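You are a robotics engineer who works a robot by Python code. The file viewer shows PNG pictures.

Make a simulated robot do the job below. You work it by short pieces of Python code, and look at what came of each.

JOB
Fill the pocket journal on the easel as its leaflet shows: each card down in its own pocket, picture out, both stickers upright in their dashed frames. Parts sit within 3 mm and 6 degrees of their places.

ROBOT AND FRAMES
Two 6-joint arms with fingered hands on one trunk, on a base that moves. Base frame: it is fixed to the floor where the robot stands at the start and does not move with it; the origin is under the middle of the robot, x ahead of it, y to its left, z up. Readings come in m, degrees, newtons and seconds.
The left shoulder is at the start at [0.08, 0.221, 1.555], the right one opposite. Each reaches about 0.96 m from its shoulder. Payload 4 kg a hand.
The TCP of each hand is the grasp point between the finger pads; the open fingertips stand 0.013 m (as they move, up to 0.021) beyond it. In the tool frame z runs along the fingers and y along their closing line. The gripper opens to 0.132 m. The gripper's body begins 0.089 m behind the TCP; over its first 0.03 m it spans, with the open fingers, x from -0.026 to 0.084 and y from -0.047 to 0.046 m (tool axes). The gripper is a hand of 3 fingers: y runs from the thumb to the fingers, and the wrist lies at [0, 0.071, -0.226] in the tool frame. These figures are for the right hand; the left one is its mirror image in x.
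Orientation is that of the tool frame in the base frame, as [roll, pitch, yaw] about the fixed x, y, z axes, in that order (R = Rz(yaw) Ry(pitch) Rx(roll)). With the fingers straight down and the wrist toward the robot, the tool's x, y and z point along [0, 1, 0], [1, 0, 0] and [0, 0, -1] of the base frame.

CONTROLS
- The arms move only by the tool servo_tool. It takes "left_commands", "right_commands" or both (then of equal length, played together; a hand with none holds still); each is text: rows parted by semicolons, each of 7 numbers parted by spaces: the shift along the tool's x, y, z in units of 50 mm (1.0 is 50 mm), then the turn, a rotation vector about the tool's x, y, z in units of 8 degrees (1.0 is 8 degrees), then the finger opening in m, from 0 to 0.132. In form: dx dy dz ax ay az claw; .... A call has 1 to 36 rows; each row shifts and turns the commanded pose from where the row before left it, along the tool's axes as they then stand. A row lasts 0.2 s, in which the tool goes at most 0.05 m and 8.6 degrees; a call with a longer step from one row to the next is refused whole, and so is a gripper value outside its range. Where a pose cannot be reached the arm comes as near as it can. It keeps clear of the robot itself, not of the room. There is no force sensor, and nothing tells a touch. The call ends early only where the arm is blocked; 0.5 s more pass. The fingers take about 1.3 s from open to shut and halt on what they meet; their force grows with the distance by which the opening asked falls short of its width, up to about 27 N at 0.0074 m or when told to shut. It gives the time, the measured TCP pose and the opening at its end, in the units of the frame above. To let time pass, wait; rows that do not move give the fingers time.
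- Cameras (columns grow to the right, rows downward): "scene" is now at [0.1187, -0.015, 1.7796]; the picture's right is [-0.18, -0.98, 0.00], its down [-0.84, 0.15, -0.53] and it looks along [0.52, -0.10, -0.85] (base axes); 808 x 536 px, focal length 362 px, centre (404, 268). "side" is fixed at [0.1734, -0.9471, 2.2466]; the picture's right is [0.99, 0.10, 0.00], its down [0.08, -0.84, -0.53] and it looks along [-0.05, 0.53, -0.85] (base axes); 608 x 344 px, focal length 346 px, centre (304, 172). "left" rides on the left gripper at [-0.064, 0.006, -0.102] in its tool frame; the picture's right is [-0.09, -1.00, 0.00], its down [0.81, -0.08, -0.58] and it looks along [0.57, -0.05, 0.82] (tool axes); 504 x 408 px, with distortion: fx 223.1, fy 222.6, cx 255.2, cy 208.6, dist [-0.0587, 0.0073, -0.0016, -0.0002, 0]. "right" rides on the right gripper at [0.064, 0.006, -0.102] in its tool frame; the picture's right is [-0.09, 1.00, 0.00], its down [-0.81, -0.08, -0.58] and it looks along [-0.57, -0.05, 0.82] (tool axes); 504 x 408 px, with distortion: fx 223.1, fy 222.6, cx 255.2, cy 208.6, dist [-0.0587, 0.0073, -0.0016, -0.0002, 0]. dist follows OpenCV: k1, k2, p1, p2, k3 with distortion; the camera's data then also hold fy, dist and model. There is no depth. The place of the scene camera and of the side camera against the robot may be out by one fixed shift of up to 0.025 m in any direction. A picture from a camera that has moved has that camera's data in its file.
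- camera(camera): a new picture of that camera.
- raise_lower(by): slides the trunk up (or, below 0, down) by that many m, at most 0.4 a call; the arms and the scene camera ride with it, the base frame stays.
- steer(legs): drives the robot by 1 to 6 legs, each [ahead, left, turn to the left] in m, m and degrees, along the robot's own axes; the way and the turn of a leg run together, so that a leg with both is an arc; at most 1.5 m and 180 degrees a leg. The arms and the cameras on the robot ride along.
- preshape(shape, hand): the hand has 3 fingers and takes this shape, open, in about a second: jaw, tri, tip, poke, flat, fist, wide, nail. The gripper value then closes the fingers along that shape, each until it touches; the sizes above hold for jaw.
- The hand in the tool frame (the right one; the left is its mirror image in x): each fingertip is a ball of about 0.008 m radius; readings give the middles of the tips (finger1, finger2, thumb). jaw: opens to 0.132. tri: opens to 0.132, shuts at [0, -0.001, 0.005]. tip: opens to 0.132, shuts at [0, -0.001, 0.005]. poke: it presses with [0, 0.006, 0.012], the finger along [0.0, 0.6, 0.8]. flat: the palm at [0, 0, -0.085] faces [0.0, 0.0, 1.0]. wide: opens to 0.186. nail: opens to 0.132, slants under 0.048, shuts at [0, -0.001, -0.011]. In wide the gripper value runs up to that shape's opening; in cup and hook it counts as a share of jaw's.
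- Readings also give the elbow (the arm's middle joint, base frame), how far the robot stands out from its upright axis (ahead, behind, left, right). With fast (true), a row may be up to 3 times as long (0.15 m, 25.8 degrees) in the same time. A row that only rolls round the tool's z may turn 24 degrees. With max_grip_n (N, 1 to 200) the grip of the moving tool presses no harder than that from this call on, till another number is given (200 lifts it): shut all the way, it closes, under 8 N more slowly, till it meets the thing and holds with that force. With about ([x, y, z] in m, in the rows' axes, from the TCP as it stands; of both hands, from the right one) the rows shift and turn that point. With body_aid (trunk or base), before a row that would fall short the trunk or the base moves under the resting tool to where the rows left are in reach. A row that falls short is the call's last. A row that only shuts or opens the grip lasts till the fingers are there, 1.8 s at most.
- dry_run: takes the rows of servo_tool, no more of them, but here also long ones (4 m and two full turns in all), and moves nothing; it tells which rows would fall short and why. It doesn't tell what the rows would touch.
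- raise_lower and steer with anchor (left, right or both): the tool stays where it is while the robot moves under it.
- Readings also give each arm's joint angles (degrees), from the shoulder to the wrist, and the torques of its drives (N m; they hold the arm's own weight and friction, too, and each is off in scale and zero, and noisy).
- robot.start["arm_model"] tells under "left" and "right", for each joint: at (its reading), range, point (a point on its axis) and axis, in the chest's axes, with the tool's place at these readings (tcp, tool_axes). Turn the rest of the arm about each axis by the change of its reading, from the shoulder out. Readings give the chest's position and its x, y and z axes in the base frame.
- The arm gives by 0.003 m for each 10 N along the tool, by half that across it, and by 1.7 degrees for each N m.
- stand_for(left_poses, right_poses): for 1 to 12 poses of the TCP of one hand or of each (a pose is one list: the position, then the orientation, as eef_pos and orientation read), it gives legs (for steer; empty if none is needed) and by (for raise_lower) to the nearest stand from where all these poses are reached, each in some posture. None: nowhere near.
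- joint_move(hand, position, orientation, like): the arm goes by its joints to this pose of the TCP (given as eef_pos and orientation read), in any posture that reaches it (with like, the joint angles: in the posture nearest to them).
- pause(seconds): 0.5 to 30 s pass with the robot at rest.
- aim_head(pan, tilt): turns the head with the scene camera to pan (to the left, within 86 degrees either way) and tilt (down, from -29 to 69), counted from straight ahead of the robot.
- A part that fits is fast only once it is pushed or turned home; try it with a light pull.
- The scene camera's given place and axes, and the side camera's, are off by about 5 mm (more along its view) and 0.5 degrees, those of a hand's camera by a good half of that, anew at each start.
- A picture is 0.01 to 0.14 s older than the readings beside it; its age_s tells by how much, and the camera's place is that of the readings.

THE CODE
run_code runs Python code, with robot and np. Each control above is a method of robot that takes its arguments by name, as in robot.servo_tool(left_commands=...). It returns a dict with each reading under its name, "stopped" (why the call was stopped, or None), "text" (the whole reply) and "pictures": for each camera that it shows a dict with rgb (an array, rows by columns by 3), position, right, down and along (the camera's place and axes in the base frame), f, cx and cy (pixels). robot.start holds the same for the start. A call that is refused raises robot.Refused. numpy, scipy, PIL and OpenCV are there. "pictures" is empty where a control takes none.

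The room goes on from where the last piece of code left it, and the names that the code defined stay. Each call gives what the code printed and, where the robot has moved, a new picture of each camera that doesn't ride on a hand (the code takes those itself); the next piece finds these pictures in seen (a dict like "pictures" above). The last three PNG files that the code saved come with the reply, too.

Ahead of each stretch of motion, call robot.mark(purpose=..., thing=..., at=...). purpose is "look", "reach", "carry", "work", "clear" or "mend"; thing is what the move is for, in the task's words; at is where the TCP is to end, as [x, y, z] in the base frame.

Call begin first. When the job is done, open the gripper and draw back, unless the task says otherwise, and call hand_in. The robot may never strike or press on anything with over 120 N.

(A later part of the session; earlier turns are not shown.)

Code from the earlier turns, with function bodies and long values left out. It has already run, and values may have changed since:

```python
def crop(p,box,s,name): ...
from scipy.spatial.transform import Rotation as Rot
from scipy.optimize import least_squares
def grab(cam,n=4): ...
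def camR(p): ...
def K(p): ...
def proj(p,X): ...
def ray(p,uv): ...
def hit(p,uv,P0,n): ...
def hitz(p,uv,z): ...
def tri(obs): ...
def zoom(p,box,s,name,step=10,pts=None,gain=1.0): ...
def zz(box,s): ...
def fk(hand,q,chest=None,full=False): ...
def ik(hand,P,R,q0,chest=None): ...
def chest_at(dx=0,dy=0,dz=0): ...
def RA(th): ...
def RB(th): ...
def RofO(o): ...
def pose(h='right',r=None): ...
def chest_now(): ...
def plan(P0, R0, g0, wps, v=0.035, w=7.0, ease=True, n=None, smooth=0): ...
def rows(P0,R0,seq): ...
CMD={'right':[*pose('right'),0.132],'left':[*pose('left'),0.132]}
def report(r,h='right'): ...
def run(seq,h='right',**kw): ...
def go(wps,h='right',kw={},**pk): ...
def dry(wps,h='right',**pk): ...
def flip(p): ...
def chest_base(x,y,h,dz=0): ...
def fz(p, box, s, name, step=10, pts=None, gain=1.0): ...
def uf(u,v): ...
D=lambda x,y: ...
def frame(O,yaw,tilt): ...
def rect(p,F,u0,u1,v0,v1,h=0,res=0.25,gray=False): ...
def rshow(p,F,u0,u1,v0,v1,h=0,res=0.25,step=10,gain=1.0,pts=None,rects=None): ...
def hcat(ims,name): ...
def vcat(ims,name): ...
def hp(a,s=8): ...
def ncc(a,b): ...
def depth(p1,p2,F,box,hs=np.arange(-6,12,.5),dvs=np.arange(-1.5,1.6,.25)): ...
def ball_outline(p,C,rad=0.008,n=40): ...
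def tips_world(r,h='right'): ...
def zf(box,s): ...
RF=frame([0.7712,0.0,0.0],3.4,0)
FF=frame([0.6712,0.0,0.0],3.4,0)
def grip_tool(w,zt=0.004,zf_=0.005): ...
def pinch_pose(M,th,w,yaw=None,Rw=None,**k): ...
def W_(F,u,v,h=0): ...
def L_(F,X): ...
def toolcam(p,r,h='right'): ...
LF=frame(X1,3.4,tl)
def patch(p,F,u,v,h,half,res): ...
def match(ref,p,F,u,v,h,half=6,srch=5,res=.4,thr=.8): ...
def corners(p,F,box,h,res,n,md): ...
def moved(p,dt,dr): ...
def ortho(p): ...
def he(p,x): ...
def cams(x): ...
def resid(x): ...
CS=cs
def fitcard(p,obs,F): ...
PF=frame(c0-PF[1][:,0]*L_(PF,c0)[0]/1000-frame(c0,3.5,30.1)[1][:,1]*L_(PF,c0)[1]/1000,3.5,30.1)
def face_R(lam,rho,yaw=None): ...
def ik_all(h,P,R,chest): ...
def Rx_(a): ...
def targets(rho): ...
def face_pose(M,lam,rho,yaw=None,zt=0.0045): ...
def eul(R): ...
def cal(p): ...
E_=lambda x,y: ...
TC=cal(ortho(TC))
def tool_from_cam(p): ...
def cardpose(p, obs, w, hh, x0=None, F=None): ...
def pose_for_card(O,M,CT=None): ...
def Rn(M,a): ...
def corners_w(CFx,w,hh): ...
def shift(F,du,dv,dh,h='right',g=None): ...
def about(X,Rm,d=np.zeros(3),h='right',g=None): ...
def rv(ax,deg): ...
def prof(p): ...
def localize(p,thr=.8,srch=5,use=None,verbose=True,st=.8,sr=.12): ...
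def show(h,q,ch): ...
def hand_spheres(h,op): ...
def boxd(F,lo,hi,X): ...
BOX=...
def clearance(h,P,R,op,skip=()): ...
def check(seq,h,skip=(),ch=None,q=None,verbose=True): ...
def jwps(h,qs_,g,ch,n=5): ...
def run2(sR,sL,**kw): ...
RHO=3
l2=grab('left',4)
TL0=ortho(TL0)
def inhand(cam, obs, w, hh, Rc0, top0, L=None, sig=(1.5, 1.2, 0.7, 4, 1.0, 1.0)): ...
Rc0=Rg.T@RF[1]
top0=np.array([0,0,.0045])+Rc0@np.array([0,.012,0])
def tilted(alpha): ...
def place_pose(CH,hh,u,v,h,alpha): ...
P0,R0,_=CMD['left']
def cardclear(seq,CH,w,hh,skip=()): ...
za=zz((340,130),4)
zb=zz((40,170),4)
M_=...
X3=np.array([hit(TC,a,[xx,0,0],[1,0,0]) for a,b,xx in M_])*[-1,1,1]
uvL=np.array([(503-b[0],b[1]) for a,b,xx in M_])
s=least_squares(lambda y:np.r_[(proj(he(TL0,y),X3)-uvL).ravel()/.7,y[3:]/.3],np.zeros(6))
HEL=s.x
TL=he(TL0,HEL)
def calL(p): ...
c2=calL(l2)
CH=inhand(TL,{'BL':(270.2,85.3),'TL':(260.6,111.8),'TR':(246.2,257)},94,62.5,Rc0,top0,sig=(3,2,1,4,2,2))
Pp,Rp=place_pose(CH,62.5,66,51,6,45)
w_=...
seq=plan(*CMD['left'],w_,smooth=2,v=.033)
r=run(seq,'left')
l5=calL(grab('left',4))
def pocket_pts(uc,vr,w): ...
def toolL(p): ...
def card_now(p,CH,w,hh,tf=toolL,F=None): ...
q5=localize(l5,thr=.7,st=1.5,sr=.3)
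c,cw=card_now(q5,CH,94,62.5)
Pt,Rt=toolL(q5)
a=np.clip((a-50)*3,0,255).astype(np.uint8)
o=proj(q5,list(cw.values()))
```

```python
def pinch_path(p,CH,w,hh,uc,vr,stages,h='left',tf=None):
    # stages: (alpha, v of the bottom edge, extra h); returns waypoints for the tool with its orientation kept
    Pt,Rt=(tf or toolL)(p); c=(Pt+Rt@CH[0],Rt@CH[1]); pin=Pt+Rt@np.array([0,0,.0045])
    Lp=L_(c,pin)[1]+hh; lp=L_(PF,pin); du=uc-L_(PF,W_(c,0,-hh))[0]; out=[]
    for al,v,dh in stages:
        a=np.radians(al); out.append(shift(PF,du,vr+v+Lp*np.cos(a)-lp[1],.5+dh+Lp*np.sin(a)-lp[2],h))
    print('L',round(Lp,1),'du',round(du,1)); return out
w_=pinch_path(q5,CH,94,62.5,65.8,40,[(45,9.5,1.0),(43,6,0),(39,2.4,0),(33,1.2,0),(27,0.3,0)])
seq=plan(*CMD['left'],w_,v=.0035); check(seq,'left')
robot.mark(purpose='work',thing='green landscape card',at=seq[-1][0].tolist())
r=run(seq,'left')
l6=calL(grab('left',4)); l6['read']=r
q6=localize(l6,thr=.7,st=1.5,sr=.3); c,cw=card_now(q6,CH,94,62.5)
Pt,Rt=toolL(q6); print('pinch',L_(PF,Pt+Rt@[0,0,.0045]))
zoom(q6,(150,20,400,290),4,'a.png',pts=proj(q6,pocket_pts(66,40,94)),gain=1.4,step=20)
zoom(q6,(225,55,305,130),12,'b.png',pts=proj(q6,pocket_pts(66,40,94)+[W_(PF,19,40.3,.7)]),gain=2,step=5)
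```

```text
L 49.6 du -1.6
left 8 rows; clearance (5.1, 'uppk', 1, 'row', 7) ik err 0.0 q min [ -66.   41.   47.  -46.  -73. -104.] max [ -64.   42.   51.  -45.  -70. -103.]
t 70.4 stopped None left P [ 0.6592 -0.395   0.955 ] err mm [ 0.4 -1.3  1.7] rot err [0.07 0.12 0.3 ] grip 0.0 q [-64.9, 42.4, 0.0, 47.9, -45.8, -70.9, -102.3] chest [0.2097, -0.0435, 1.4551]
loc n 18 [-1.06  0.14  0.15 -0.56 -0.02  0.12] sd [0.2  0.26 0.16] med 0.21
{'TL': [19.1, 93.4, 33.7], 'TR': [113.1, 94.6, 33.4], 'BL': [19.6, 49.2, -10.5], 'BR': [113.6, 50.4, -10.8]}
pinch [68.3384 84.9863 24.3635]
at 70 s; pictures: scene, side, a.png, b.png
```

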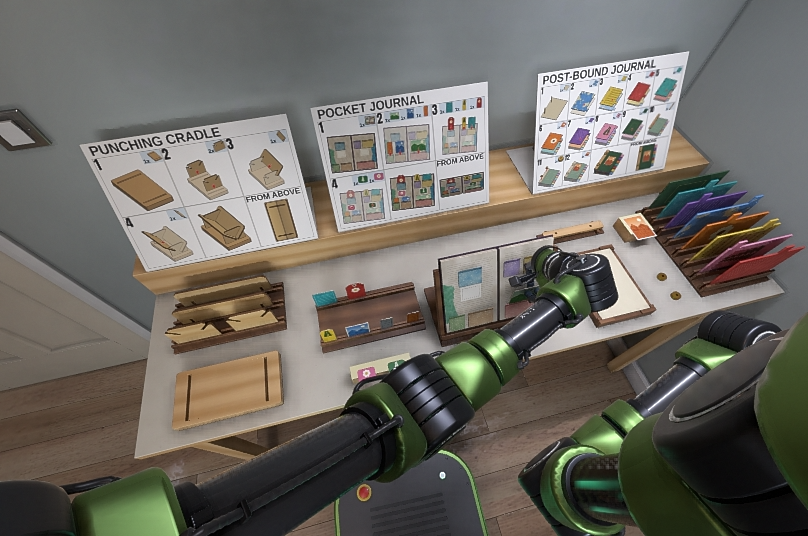

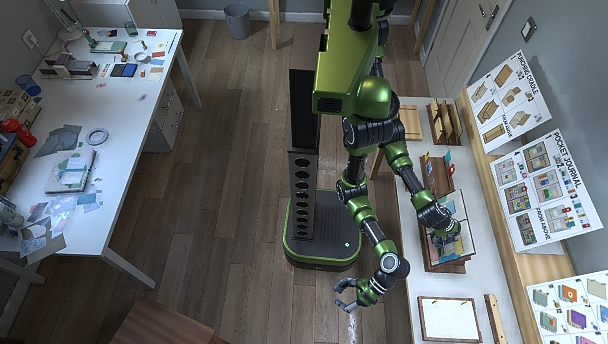

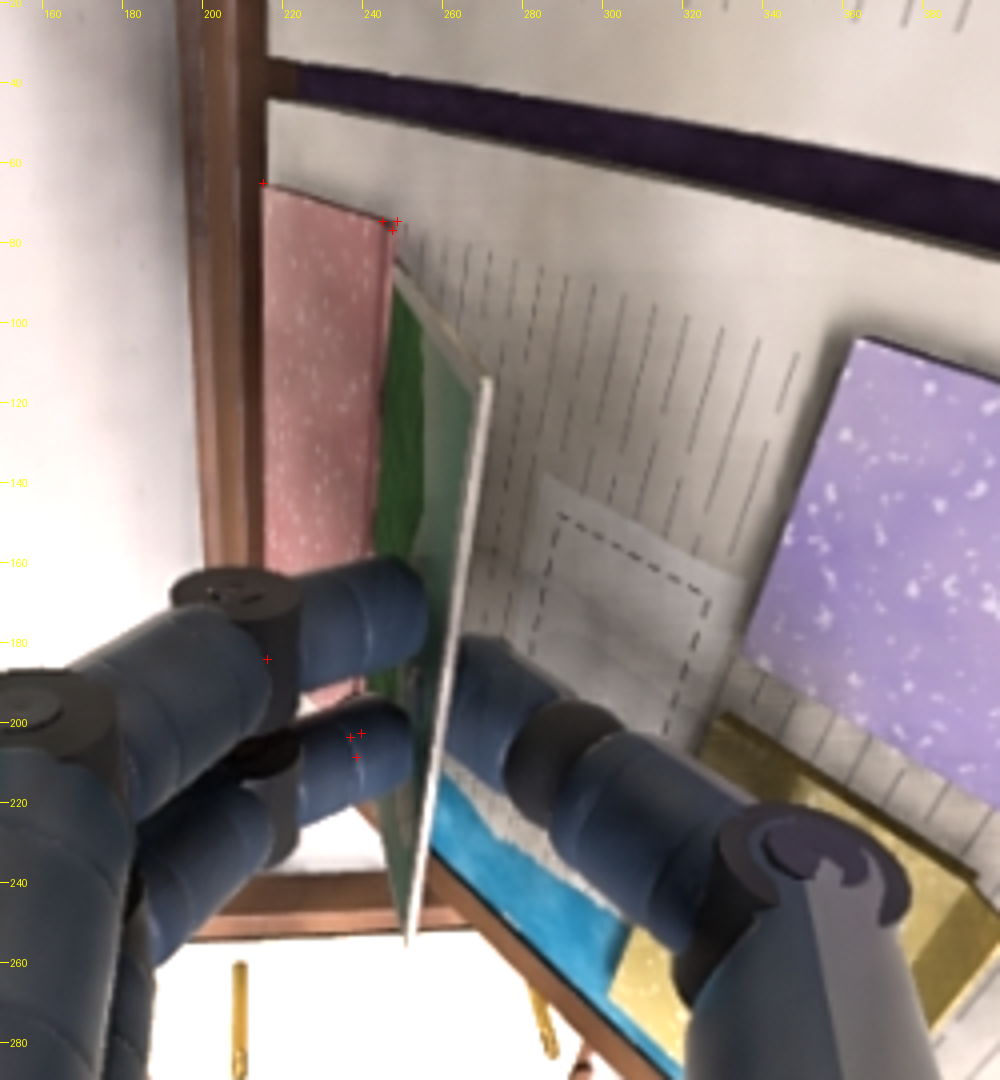

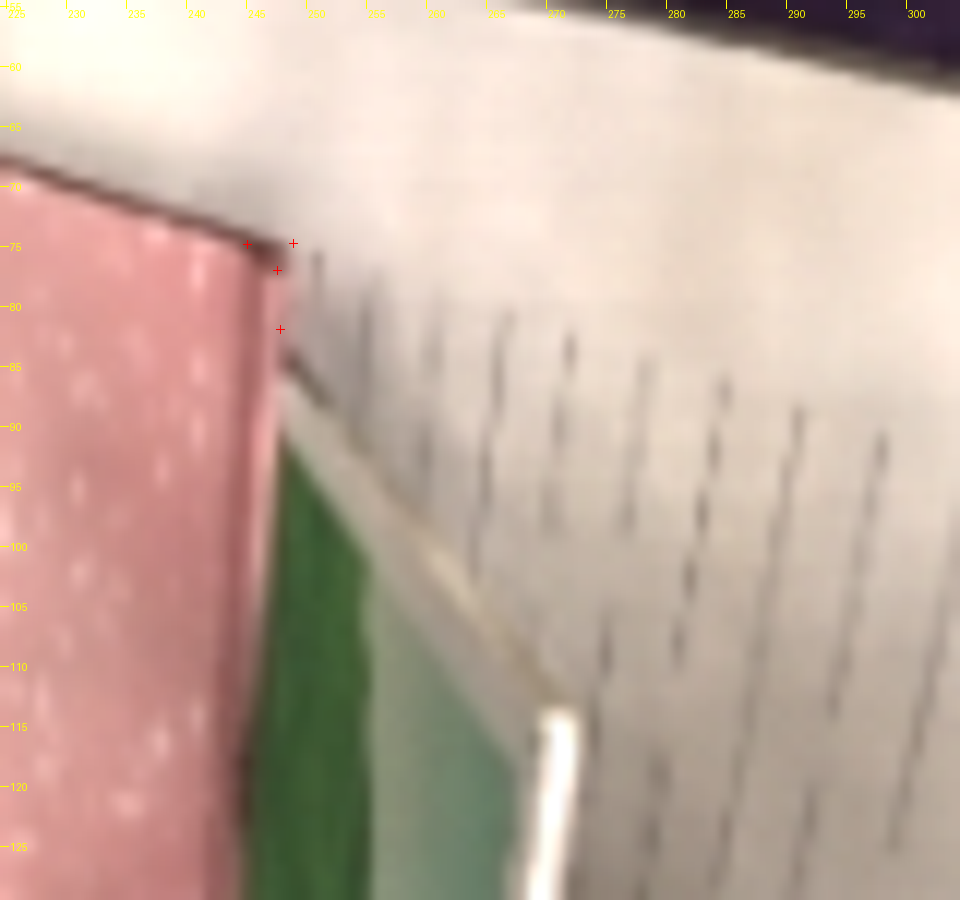

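```python
def card_on_page(p,obs,w,hh,uc,vr,al,L=None):
    M=tilted(al); F=(W_(PF,uc,vr,.6)+M@np.array([0,hh/1000,0]),M)
    L=L or {'TL':(-w/2,0,0),'TR':(w/2,0,0),'BL':(-w/2,-hh,0),'BR':(w/2,-hh,0)}
    Lp=np.array([L[k] for k in obs],float); uv=np.array(list(obs.values()))
    mk=lambda y:(F[0]+y[:3]/1000,F[1]@Rot.from_rotvec(np.radians(y[3:])).as_matrix())
    def f(y):
        c=mk(y); b=[L_(PF,W_(c,s*w/2,-hh)) for s in(-1,1)]
        return np.r_[(proj(p,c[0]+Lp@c[1].T/1000)-uv).ravel()/.5,(b[0][2]-.6)/.4,(b[1][2]-.6)/.6,(b[0][1]-vr)/2,(b[1][1]-vr)/2]
    s=least_squares(f,np.zeros(6)); c=mk(s.x); print({k:L_(PF,v).round(1).tolist() for k,v in corners_w(c,w,hh).items()},s.fun.round(1)); return c
c=card_on_page(q6,{'TL':(271,113.3),'TR':(251.3,256),'BL':(248.2,83.6)},94,62.5,66,40.3,28)
hcat([rshow(q6,PF,5,35,25,60,h=hh_,res=.07,step=5,gain=1.8) for hh_ in(1,3)],'a.png')
```

```text
{'TL': [19.6, 95.4, 29.6], 'TR': [113.6, 95.7, 29.8], 'BL': [19.9, 40.2, 0.4], 'BR': [113.9, 40.5, 0.6]} [-0.   0.1  0.1  0.3 -0.3 -0.4 -0.6  0.1 -0.1  0.1]
at 70 s; pictures: a.png
```

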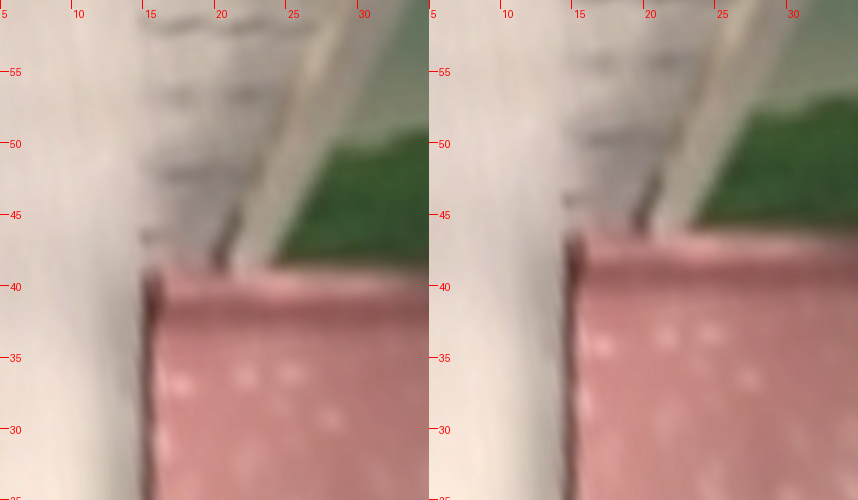

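```python
P1,R1,_=shift(PF,-1.0,0.6,-2,'left')
seq=plan(*CMD['left'],[(P1,R1,0.)],n=2)+[(P1,R1,0.),(P1,R1,0.005),(P1,R1,0.005)]
up=lambda dv,dh:P1+PF[1]@np.array([0,dv,dh])/1000
seq+=plan(P1,R1,.005,[(up(16,1),R1,.005),(up(26,14),R1,.005),(up(30,40),R1,.012)],v=.008,smooth=1)
check(seq,'left')
robot.mark(purpose='clear',thing='green landscape card',at=seq[-1][0].tolist())
r=run(seq,'left')
l7=calL(grab('left',4)); l7['read']=r
q7=localize(l7,thr=.7,st=1.5,sr=.3)
zoom(q7,(150,20,400,290),4,'a.png',gain=1.4,step=20)
rshow(q7,PF,0,130,-5,120,h=1.4,res=.15,gain=1.4).save('b.png')
```

```text
left 15 rows; clearance (1.7, 'uppk', 1, 'row', 3) ik err 0.0 q min [ -66.   40.   47.  -46.  -78. -108.] max [ -64.   43.   59.  -44.  -70. -103.]
t 74.4 stopped None left P [ 0.6414 -0.3946  0.9986] err mm [ 0.1 -0.9 -0.2] rot err [0.07 0.12 0.3 ] grip 0.01 q [-66.3, 40.4, 0.0, 58.8, -44.4, -78.2, -107.9] chest [0.2098, -0.0436, 1.4551]
loc n 39 [-2.23  1.22 -0.55 -0.38 -0.16  0.24] sd [0.38 0.33 0.16] med 0.17
at 74 s; pictures: scene, side, a.png, b.png
```

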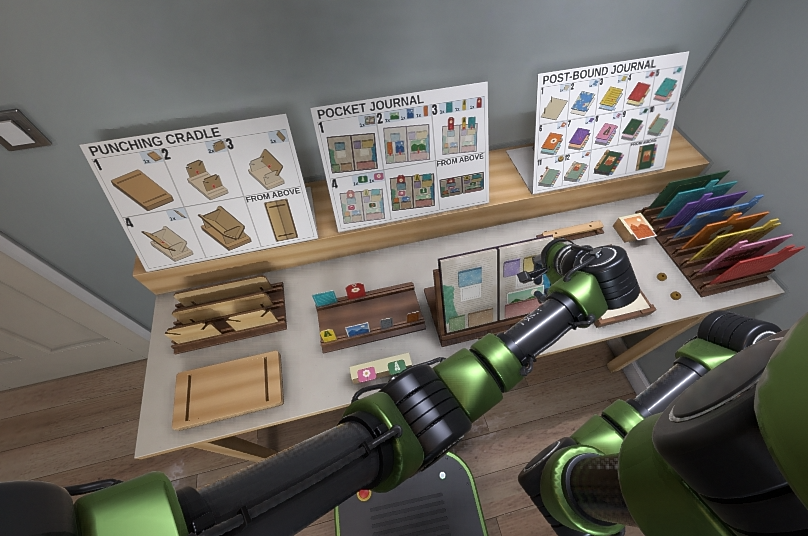

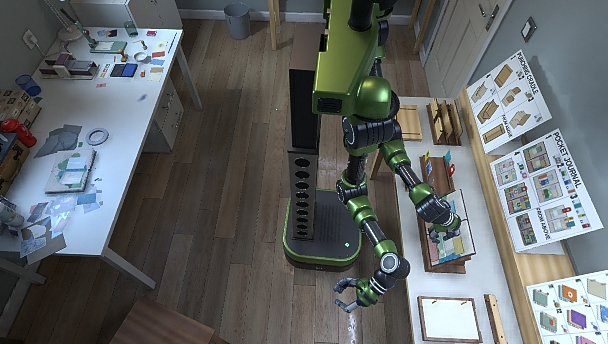

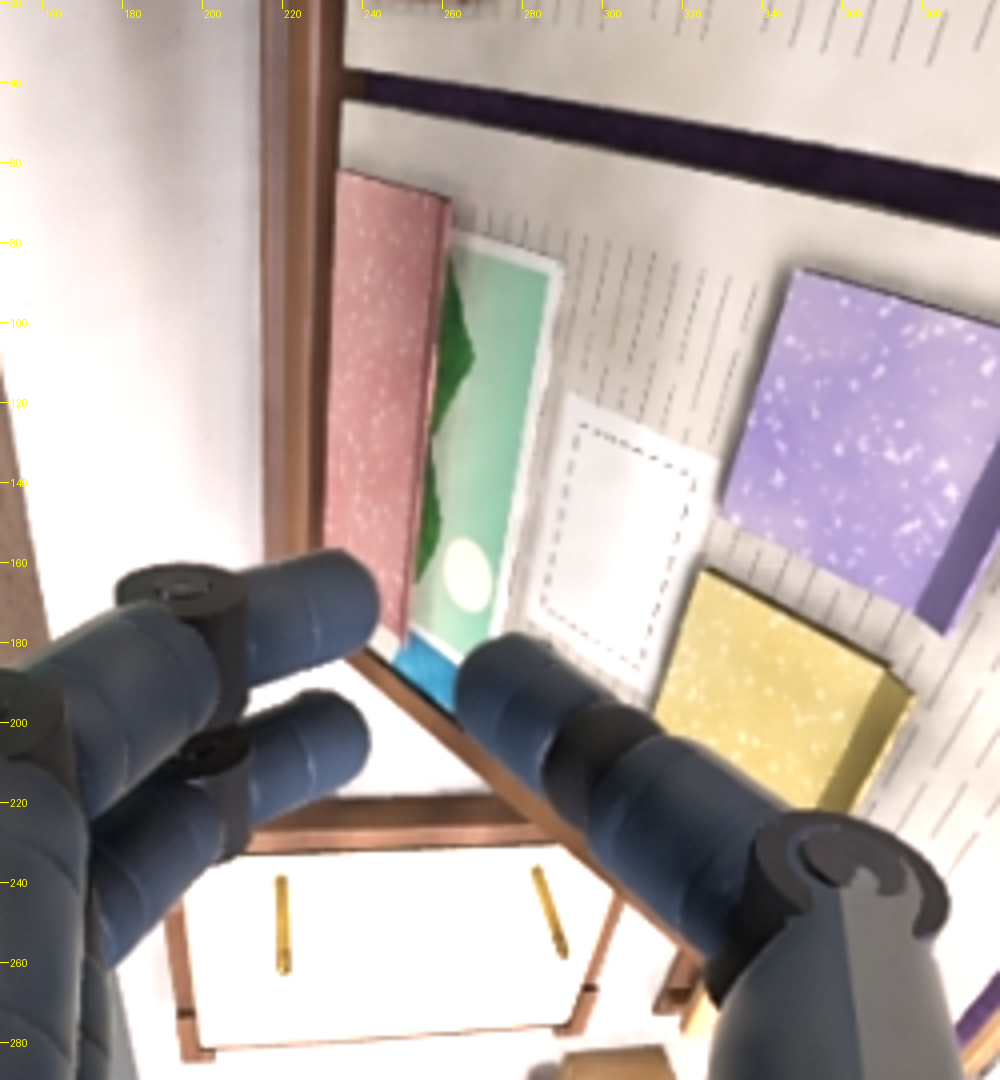

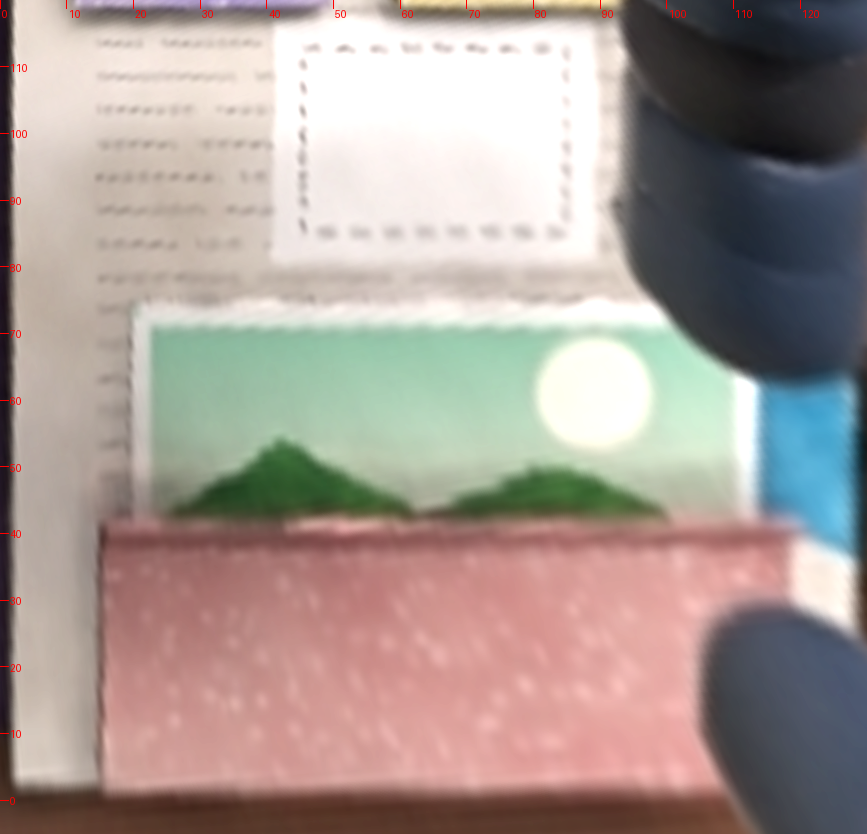

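```python
hcat([rshow(CS['F'],LF,10,140,5,110,res=.16,gain=1.4,step=10)],'a.png')
hcat([rshow(CS['G'],LF,140,280,15,125,res=.16,gain=1.4,step=10)],'b.png')
```

```text
at 74 s; pictures: a.png, b.png
```

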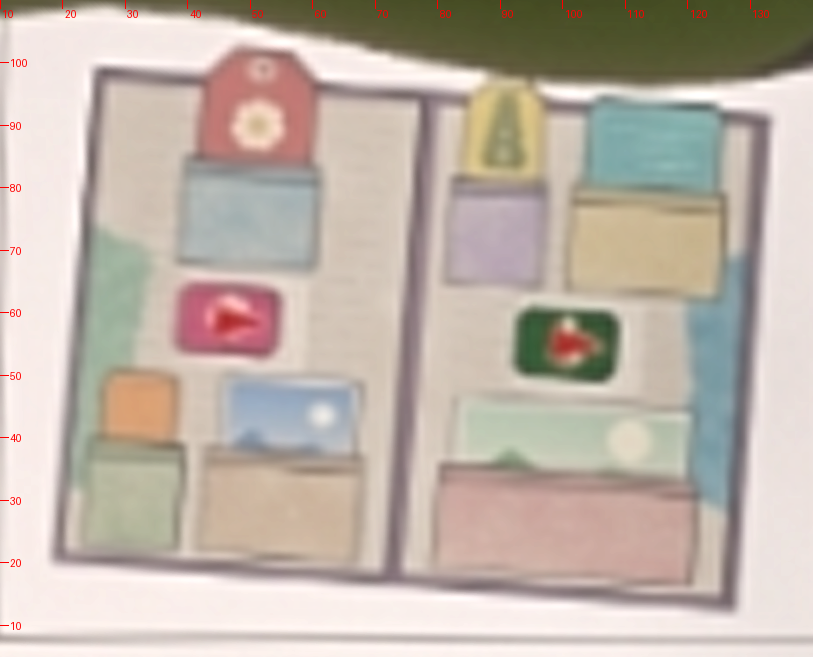

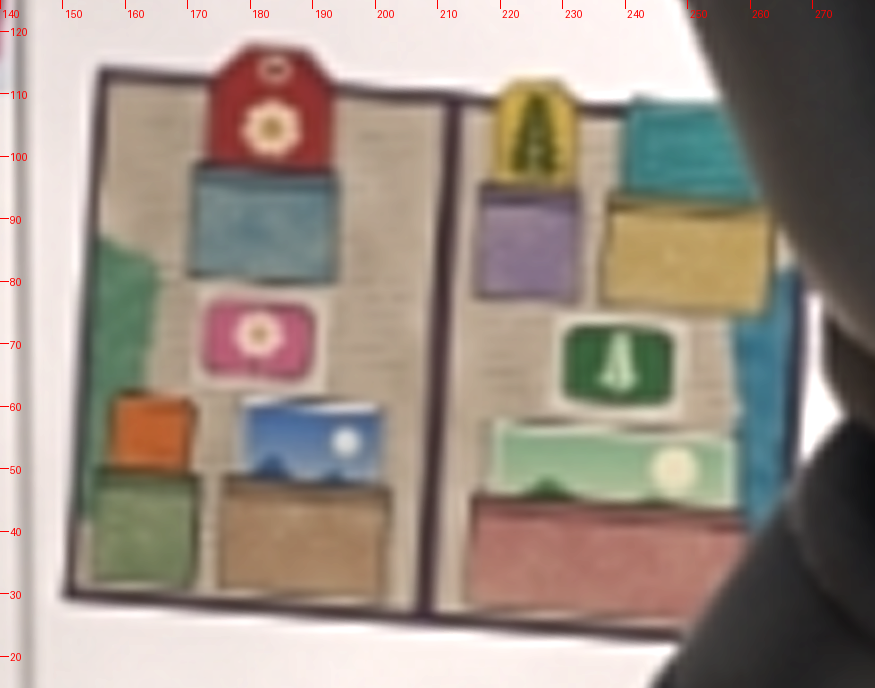

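```python
Pb,Rb=face_pose(W_(FF,-10,913,0),5,RHO)
w_=[(*face_pose(W_(PF,-110,105,70),-3,RHO),.018),(*face_pose(W_(FF,30,955,15),5,RHO),.02),(Pb,Rb,.02)]
seq=plan(*CMD['left'],w_,smooth=2,v=.038); check(seq,'left')
robot.mark(purpose='reach',thing='blue photo card',at=Pb.tolist())
r=run(seq,'left')
m1=calL(grab('left',4)); m1['read']=r
def topview(F,z): return (W_(F,0,z,0),np.array([F[1][:,0],-F[1][:,2],[0,0,1.]]).T)
def pre_pick(p,F,u0,u1,ztop,tf=toolL,name='a.png'):
    Pt,Rt=tf(p); pin=L_(F,Pt+Rt@[0,0,.0045]); print('pinch',pin.round(1))
    T1=topview(F,ztop); T2=topview(F,842)
    vcat([rshow(p,T1,u0-15,u1+15,-12,12,res=.09,step=5,gain=1.3,pts=[(u0,0),(u1,0)]),rshow(p,T2,u0-15,u1+15,-12,12,res=.09,step=5,gain=1.3,pts=[(u0,0),(u1,0)])],name)
    return pin
pin=pre_pick(m1,FF,-37,17,895)
zoom(m1,(150,0,360,290),3.5,'b.png',gain=1.2,step=20)
```

```text
left 15 rows; clearance (15.0, 'blue', 0, 'row', 14) ik err 0.0 q min [ -66.   -1.   63.  -44.  -88. -150.] max [ -26.   38.  111.  -14.  -76. -110.]
t 77.9 stopped None left P [0.6703 0.009  0.9178] err mm [-0.7 -1.2  0.3] rot err [ 0.09 -0.   -0.06] grip 0.0172 q [-26.2, -0.9, 0.0, 108.8, -14.9, -76.0, -149.8] chest [0.2083, -0.0419, 1.4551]
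pinch [ -8.1 911.4  -1.2]
at 78 s; pictures: scene, side, a.png, b.png
```

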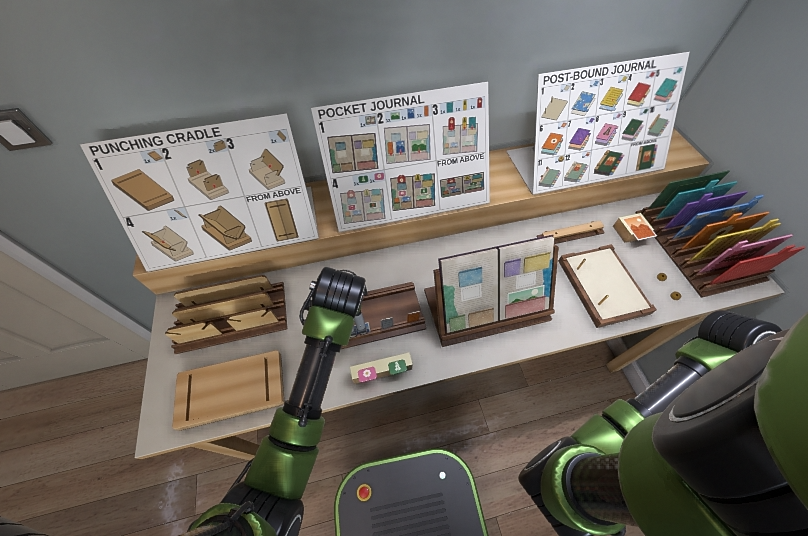

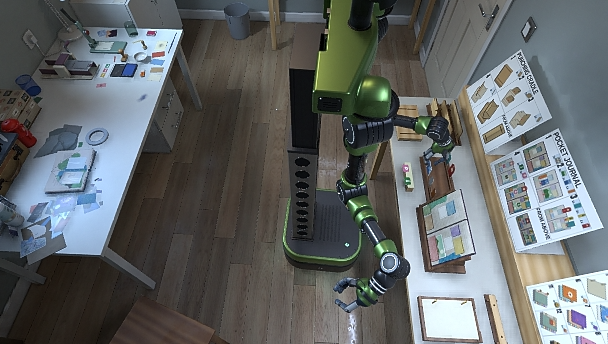

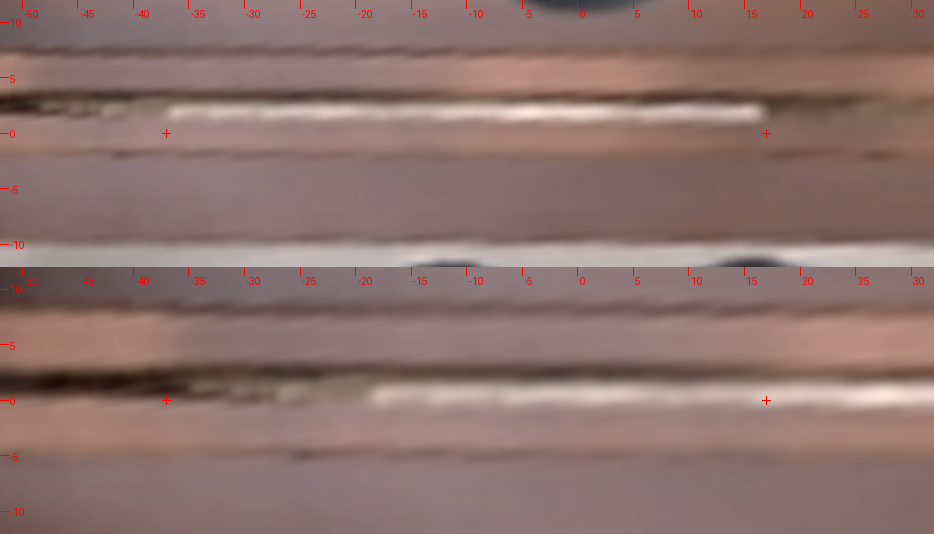

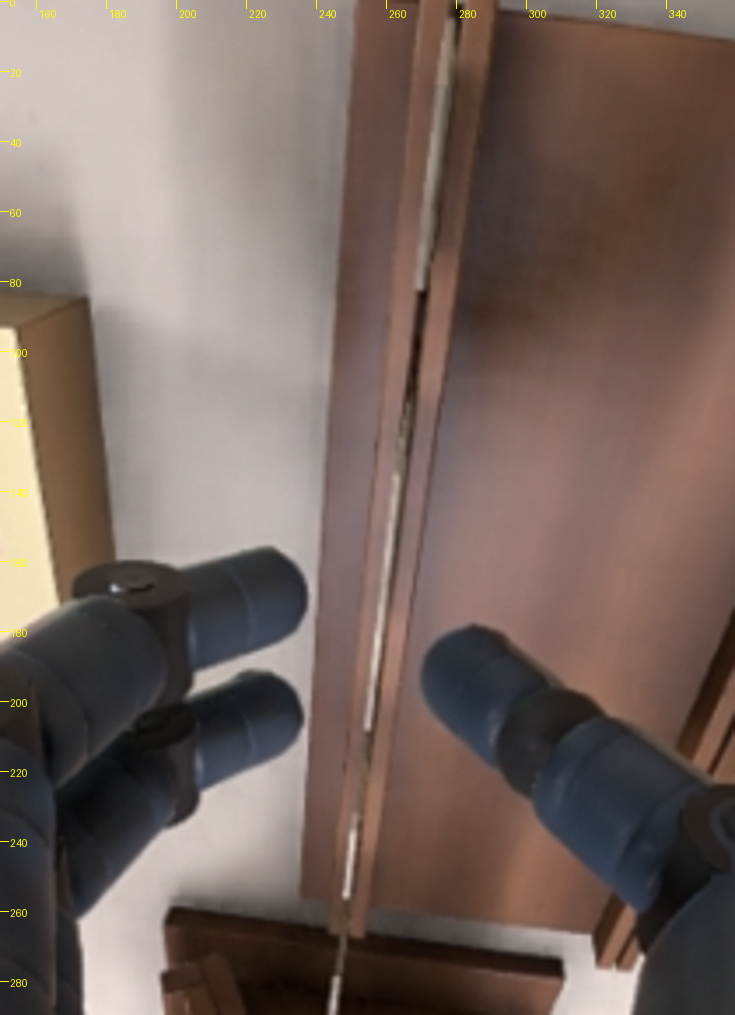

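```python
def pick_left(F,du,dv,dh,name):
    Pg,Rg,_=shift(F,du,dv,dh,'left')
    robot.mark(purpose='reach',thing=name,at=Pg.tolist())
    r=run(plan(*CMD['left'],[(Pg,Rg,0.012)],v=0.013)+[(Pg,Rg,0.012),(Pg,Rg,0.0)],'left',max_grip_n=5); print(r['left_fingertips'])
    p=calL(grab('left',3)); p['read']=r; return p
def lift_rows(h,dz=.021,n=6):
    P,R,g=CMD[h]; t=(np.arange(1,n+1)/n)**1.35
    return [(P+[0,0,dz*a],R,g) for a in t]
m2=pick_left(FF,-1.6,-29.3,-.6,'blue photo card')
Rg=CMD['left'][1]; Rc0=Rg.T@FF[1]; top0=np.array([0,0,.0045])+Rc0@np.array([0,.012,0])
CHb=(top0,Rc0@Rx_(1.2))
Pp,Rp=place_pose(CHb,64.5,-47,52,7,45)
s1=lift_rows('left')
w_=[(s1[-1][0]+[-.005,0,.045],Rg,0.),(*face_pose(W_(FF,90,965,50),-2,RHO),0.),(*place_pose(CHb,64.5,-65,58,35,45),0.),(Pp,Rp,0.)]
seq=s1+plan(*s1[-1],w_,smooth=2,v=.033)
BOX.pop('blue',None); BOX['greenIn']=(PF,(19,40,0),(114,75,1.5))
check(seq,'left'); print(cardclear(seq[6:],CHb,54,64.5))
robot.mark(purpose='carry',thing='blue photo card',at=Pp.tolist())
r=run(seq,'left')
m3=calL(grab('left',4)); m3['read']=r
q3=localize(m3,thr=.7,st=1.5,sr=.3); c,cw=card_now(q3,CHb,54,64.5)
o=proj(q3,list(cw.values()))
hcat([zoom(m2,(235,85,295,245),7,None,gain=1.4),zoom(q3,(235,85,295,245),7,None,gain=1.6),zoom(q3,(235,85,295,245),7,None,gain=1.6,pts=np.vstack([o,proj(q3,pocket_pts(-47,40,54))]))],'a.png')
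```

```text
t 80.2 stopped None left P [0.6725 0.0115 0.8876] err mm [ 1.  -0.4 -0.6] rot err [ 0.29 -0.09 -0.06] grip 0.0 q [-26.0, -1.7, 0.0, 104.6, -15.2, -71.1, -148.7] chest [0.2083, -0.042, 1.4551]
[[-0.0124, 0.0077, 0.0047], [0.0118, 0.0079, 0.0051], [-0.0002, -0.0074, 0.0046]]
left 20 rows; clearance (25.7, 'uppk', 1, 'row', 19) ik err 0.0 q min [ -62.   -1.   83.  -42.  -85. -150.] max [ -25.   23.  114.  -14.  -71. -117.]
(7.0, 'jtop', 13)
t 84.8 stopped None left P [ 0.6375 -0.2822  0.9679] err mm [ 1.1 -0.8  0.5] rot err [0.18 0.22 0.05] grip 0.0 q [-61.8, 22.6, 0.0, 83.5, -42.3, -81.3, -116.6] chest [0.2077, -0.043, 1.4542]
loc n 69 [-0.68  0.46 -1.   -0.27 -0.25  0.24] sd [0.16 0.08 0.09] med 0.12
{'TL': [-72.6, 98.0, 51.9], 'TR': [-18.6, 98.2, 51.7], 'BL': [-72.6, 52.3, 6.4], 'BR': [-18.6, 52.6, 6.2]}
at 85 s; pictures: scene, side, a.png
```

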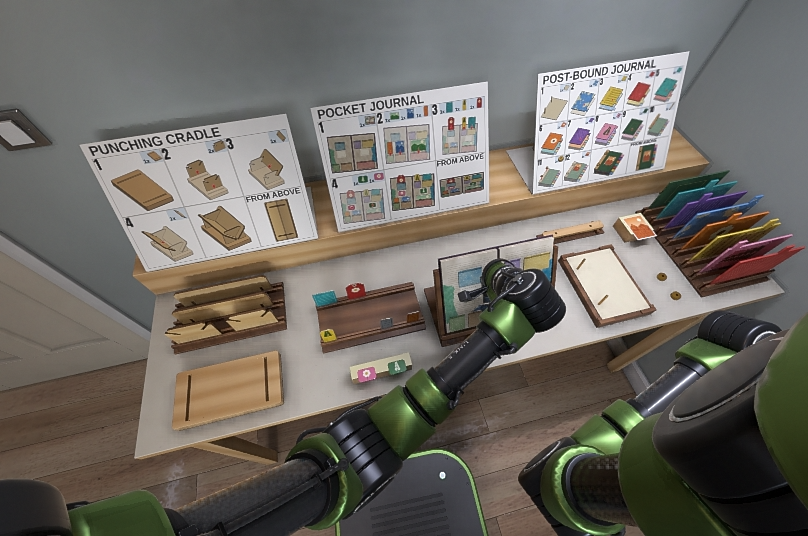

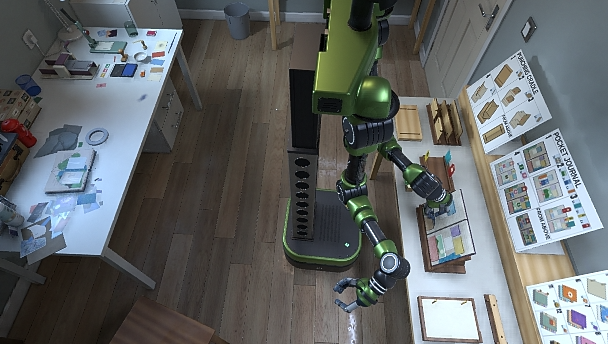

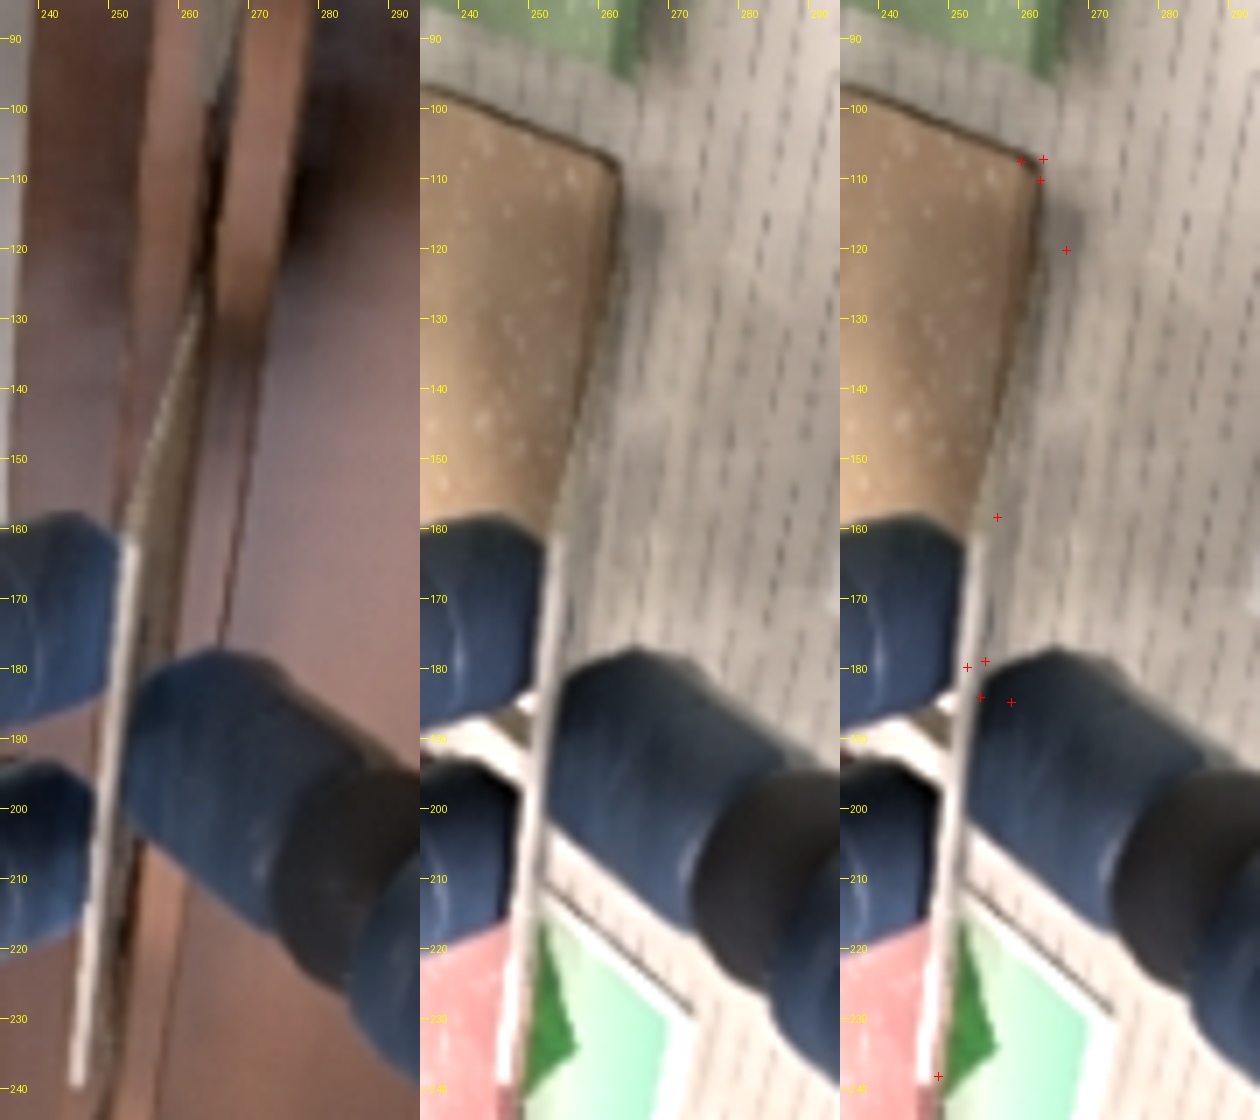

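```python
CHb=inhand(TL,{'BL':(262.8,122.3),'TL':(253.8,161.7),'TR':(246.3,239.5)},54,64.5,Rc0,top0,sig=(3,1.2,2,4,2,1))
c,cw=card_now(q3,CHb,54,64.5)
STG=[(45,9.5,1.0),(43,6,0),(39,2.4,0),(33,1.2,0),(27,0.3,0)]
w_=pinch_path(q3,CHb,54,64.5,-47.5,40,STG)
seq=plan(*CMD['left'],w_,v=.004); check(seq,'left')
robot.mark(purpose='work',thing='blue photo card',at=seq[-1][0].tolist())
r=run(seq,'left')
m4=calL(grab('left',4)); m4['read']=r
q4=localize(m4,thr=.7,st=1.5,sr=.3)
Pt,Rt=toolL(q4); print('pinch',L_(PF,Pt+Rt@[0,0,.0045]))
zoom(q4,(215,95,295,250),7,'a.png',gain=1.5,step=5)
rshow(q4,PF,-90,-55,25,60,h=1,res=.06,step=5,gain=1.6).save('b.png')
```

```text
in hand [ 1.9 -0.4  1.4  0.   0.1 -0.2] res [ 0.  -0.   0.  -0.1  0.   0.1]
{'TL': [-70.7, 96.8, 52.7], 'TR': [-16.7, 97.0, 52.3], 'BL': [-70.8, 50.2, 8.2], 'BR': [-16.8, 50.4, 7.8]}
L 52.9 du -3.7
left 8 rows; clearance (6.6, 'uppk', 1, 'row', 7) ik err 0.0 q min [ -61.   22.   81.  -42.  -81. -117.] max [ -60.   23.   83.  -42.  -78. -116.]
t 86.7 stopped None left P [ 0.6526 -0.2779  0.9581] err mm [ 1.  -1.1  2. ] rot err [0.07 0.32 0.04] grip 0.0 q [-60.2, 22.8, 0.0, 81.3, -41.8, -78.7, -116.5] chest [0.2075, -0.0427, 1.4542]
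loc n 55 [-1.38  0.86  0.26 -0.29 -0.24  0.27] sd [0.14 0.08 0.1 ] med 0.15
pinch [-49.5672  87.267   25.6126]
at 87 s; pictures: scene, side, a.png, b.png
```

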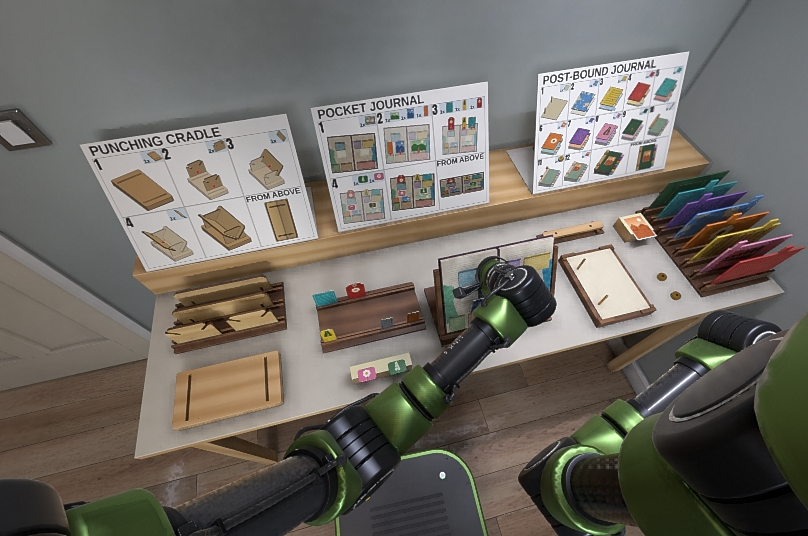

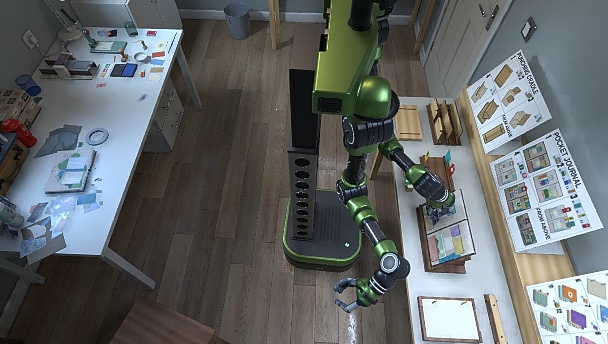

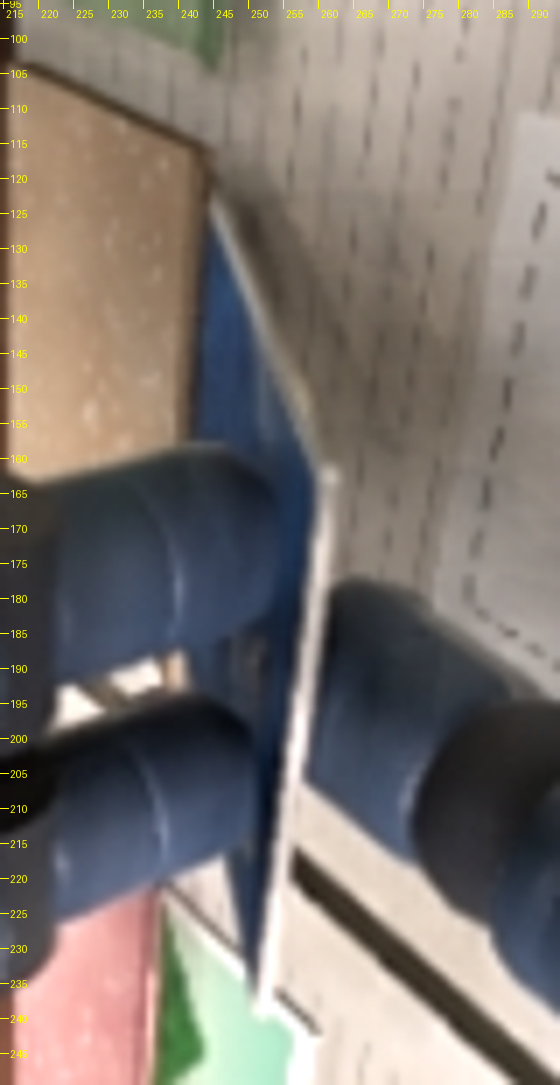

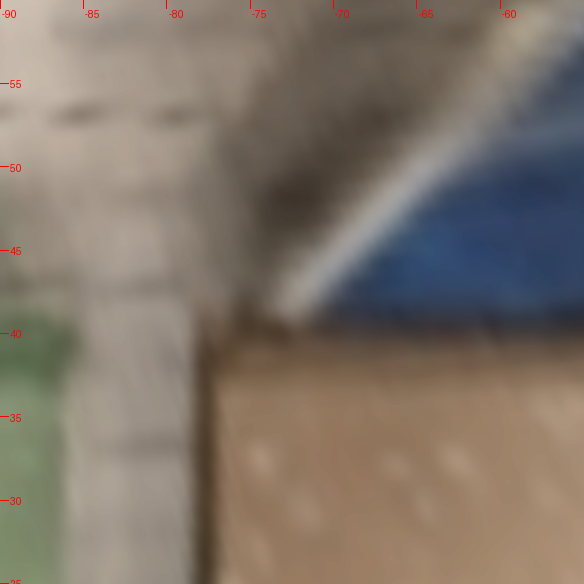

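```python
def release_left(name,du=0,dh=-2):
    P1,R1,_=shift(PF,du,0.6,dh,'left')
    seq=plan(*CMD['left'],[(P1,R1,0.)],n=2)+[(P1,R1,0.005),(P1,R1,0.005)]
    up=lambda dv,dh:P1+PF[1]@np.array([0,dv,dh])/1000
    seq+=plan(P1,R1,.005,[(up(16,1),R1,.005),(up(26,14),R1,.005),(up(30,40),R1,.012)],v=.009,smooth=1)
    check(seq,'left')
    robot.mark(purpose='clear',thing=name,at=seq[-1][0].tolist())
    r=run(seq,'left')
    p=calL(grab('left',4)); p['read']=r
    return localize(p,thr=.7,st=1.5,sr=.3)
q5b=release_left('blue photo card')
rshow(q5b,PF,-135,125,-5,120,h=1.4,res=.22,gain=1.3).save('a.png')
```

```text
left 13 rows; clearance (3.2, 'uppk', 1, 'row', 2) ik err 0.0 q min [ -61.   23.   81.  -42.  -85. -120.] max [ -59.   24.   88.  -41.  -78. -117.]
t 90.0 stopped None left P [ 0.6344 -0.2789  1.0012] err mm [ 0.3 -1.1 -0.4] rot err [0.08 0.22 0.15] grip 0.0118 q [-61.8, 23.2, 0.0, 88.3, -41.8, -85.2, -120.2] chest [0.2074, -0.0428, 1.4542]
loc n 80 [-0.61  0.01 -0.26 -0.3  -0.14  0.13] sd [0.23 0.13 0.12] med 0.11
at 90 s; pictures: scene, side, a.png
```

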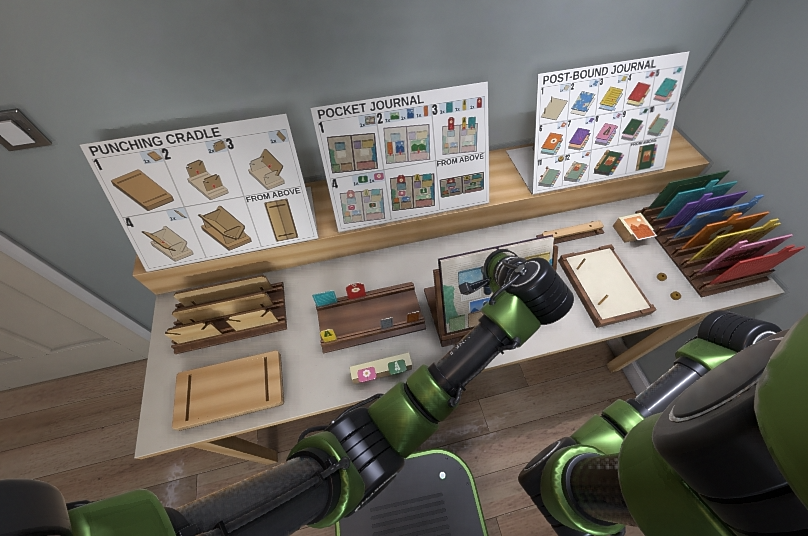

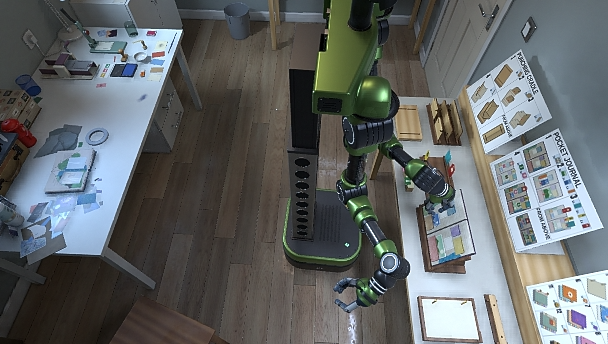

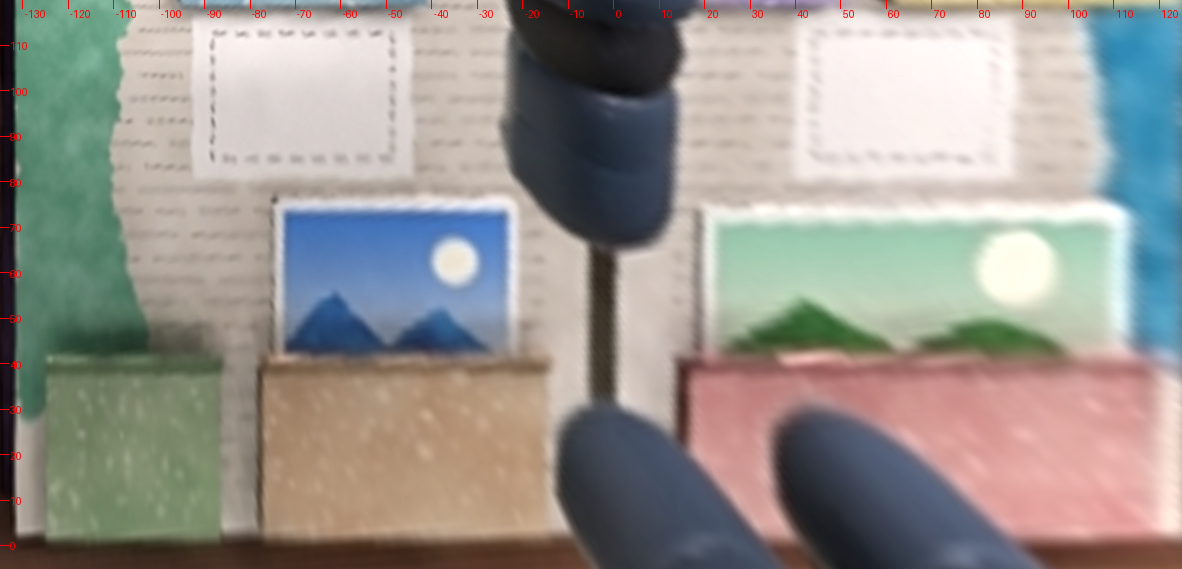

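```python
BOX['blueIn']=(PF,(-74,40,0),(-20,77,1.5))
Pb,Rb=face_pose(W_(FF,125,912,-.5),5,RHO)
w_=[(*face_pose(W_(FF,125,975,40),-1,RHO),.018),(*face_pose(W_(FF,120,945,5),5,RHO),.02),(Pb,Rb,.02)]
seq=plan(*CMD['left'],w_,smooth=1,v=.033); check(seq,'left'); print([clearance('left',*s_,skip=('orange',))[:2] for s_ in seq])
robot.mark(purpose='reach',thing='orange ticket card',at=Pb.tolist())
r=run(seq,'left')
o1=calL(grab('left',4)); o1['read']=r
pin=pre_pick(o1,FF,111,141,893)
zoom(o1,(190,60,320,290),4.5,'b.png',gain=1.2,step=10)
```

```text
left 9 rows; clearance (15.3, 'orange', 0, 'row', 8) ik err 0.0 q min [ -60.    9.   91.  -41.  -86. -137.] max [ -41.   21.  106.  -22.  -78. -122.]
[(36.7, 'uplip'), (32.4, 'uplip'), (31.2, 'page'), (25.7, 'page'), (30.8, 'page'), (40.6, 'page'), (38.3, 'page'), (33.8, 'page'), (31.1, 'page')]
t 92.3 stopped None left P [ 0.6804 -0.1265  0.9171] err mm [ 0.9 -2.   0.6] rot err [0.08 0.1  0.13] grip 0.0189 q [-41.3, 11.5, 0.0, 93.9, -22.6, -78.2, -134.8] chest [0.2101, -0.0424, 1.4531]
pinch [127.1 911.8  -0.6]
at 92 s; pictures: scene, side, a.png, b.png
```

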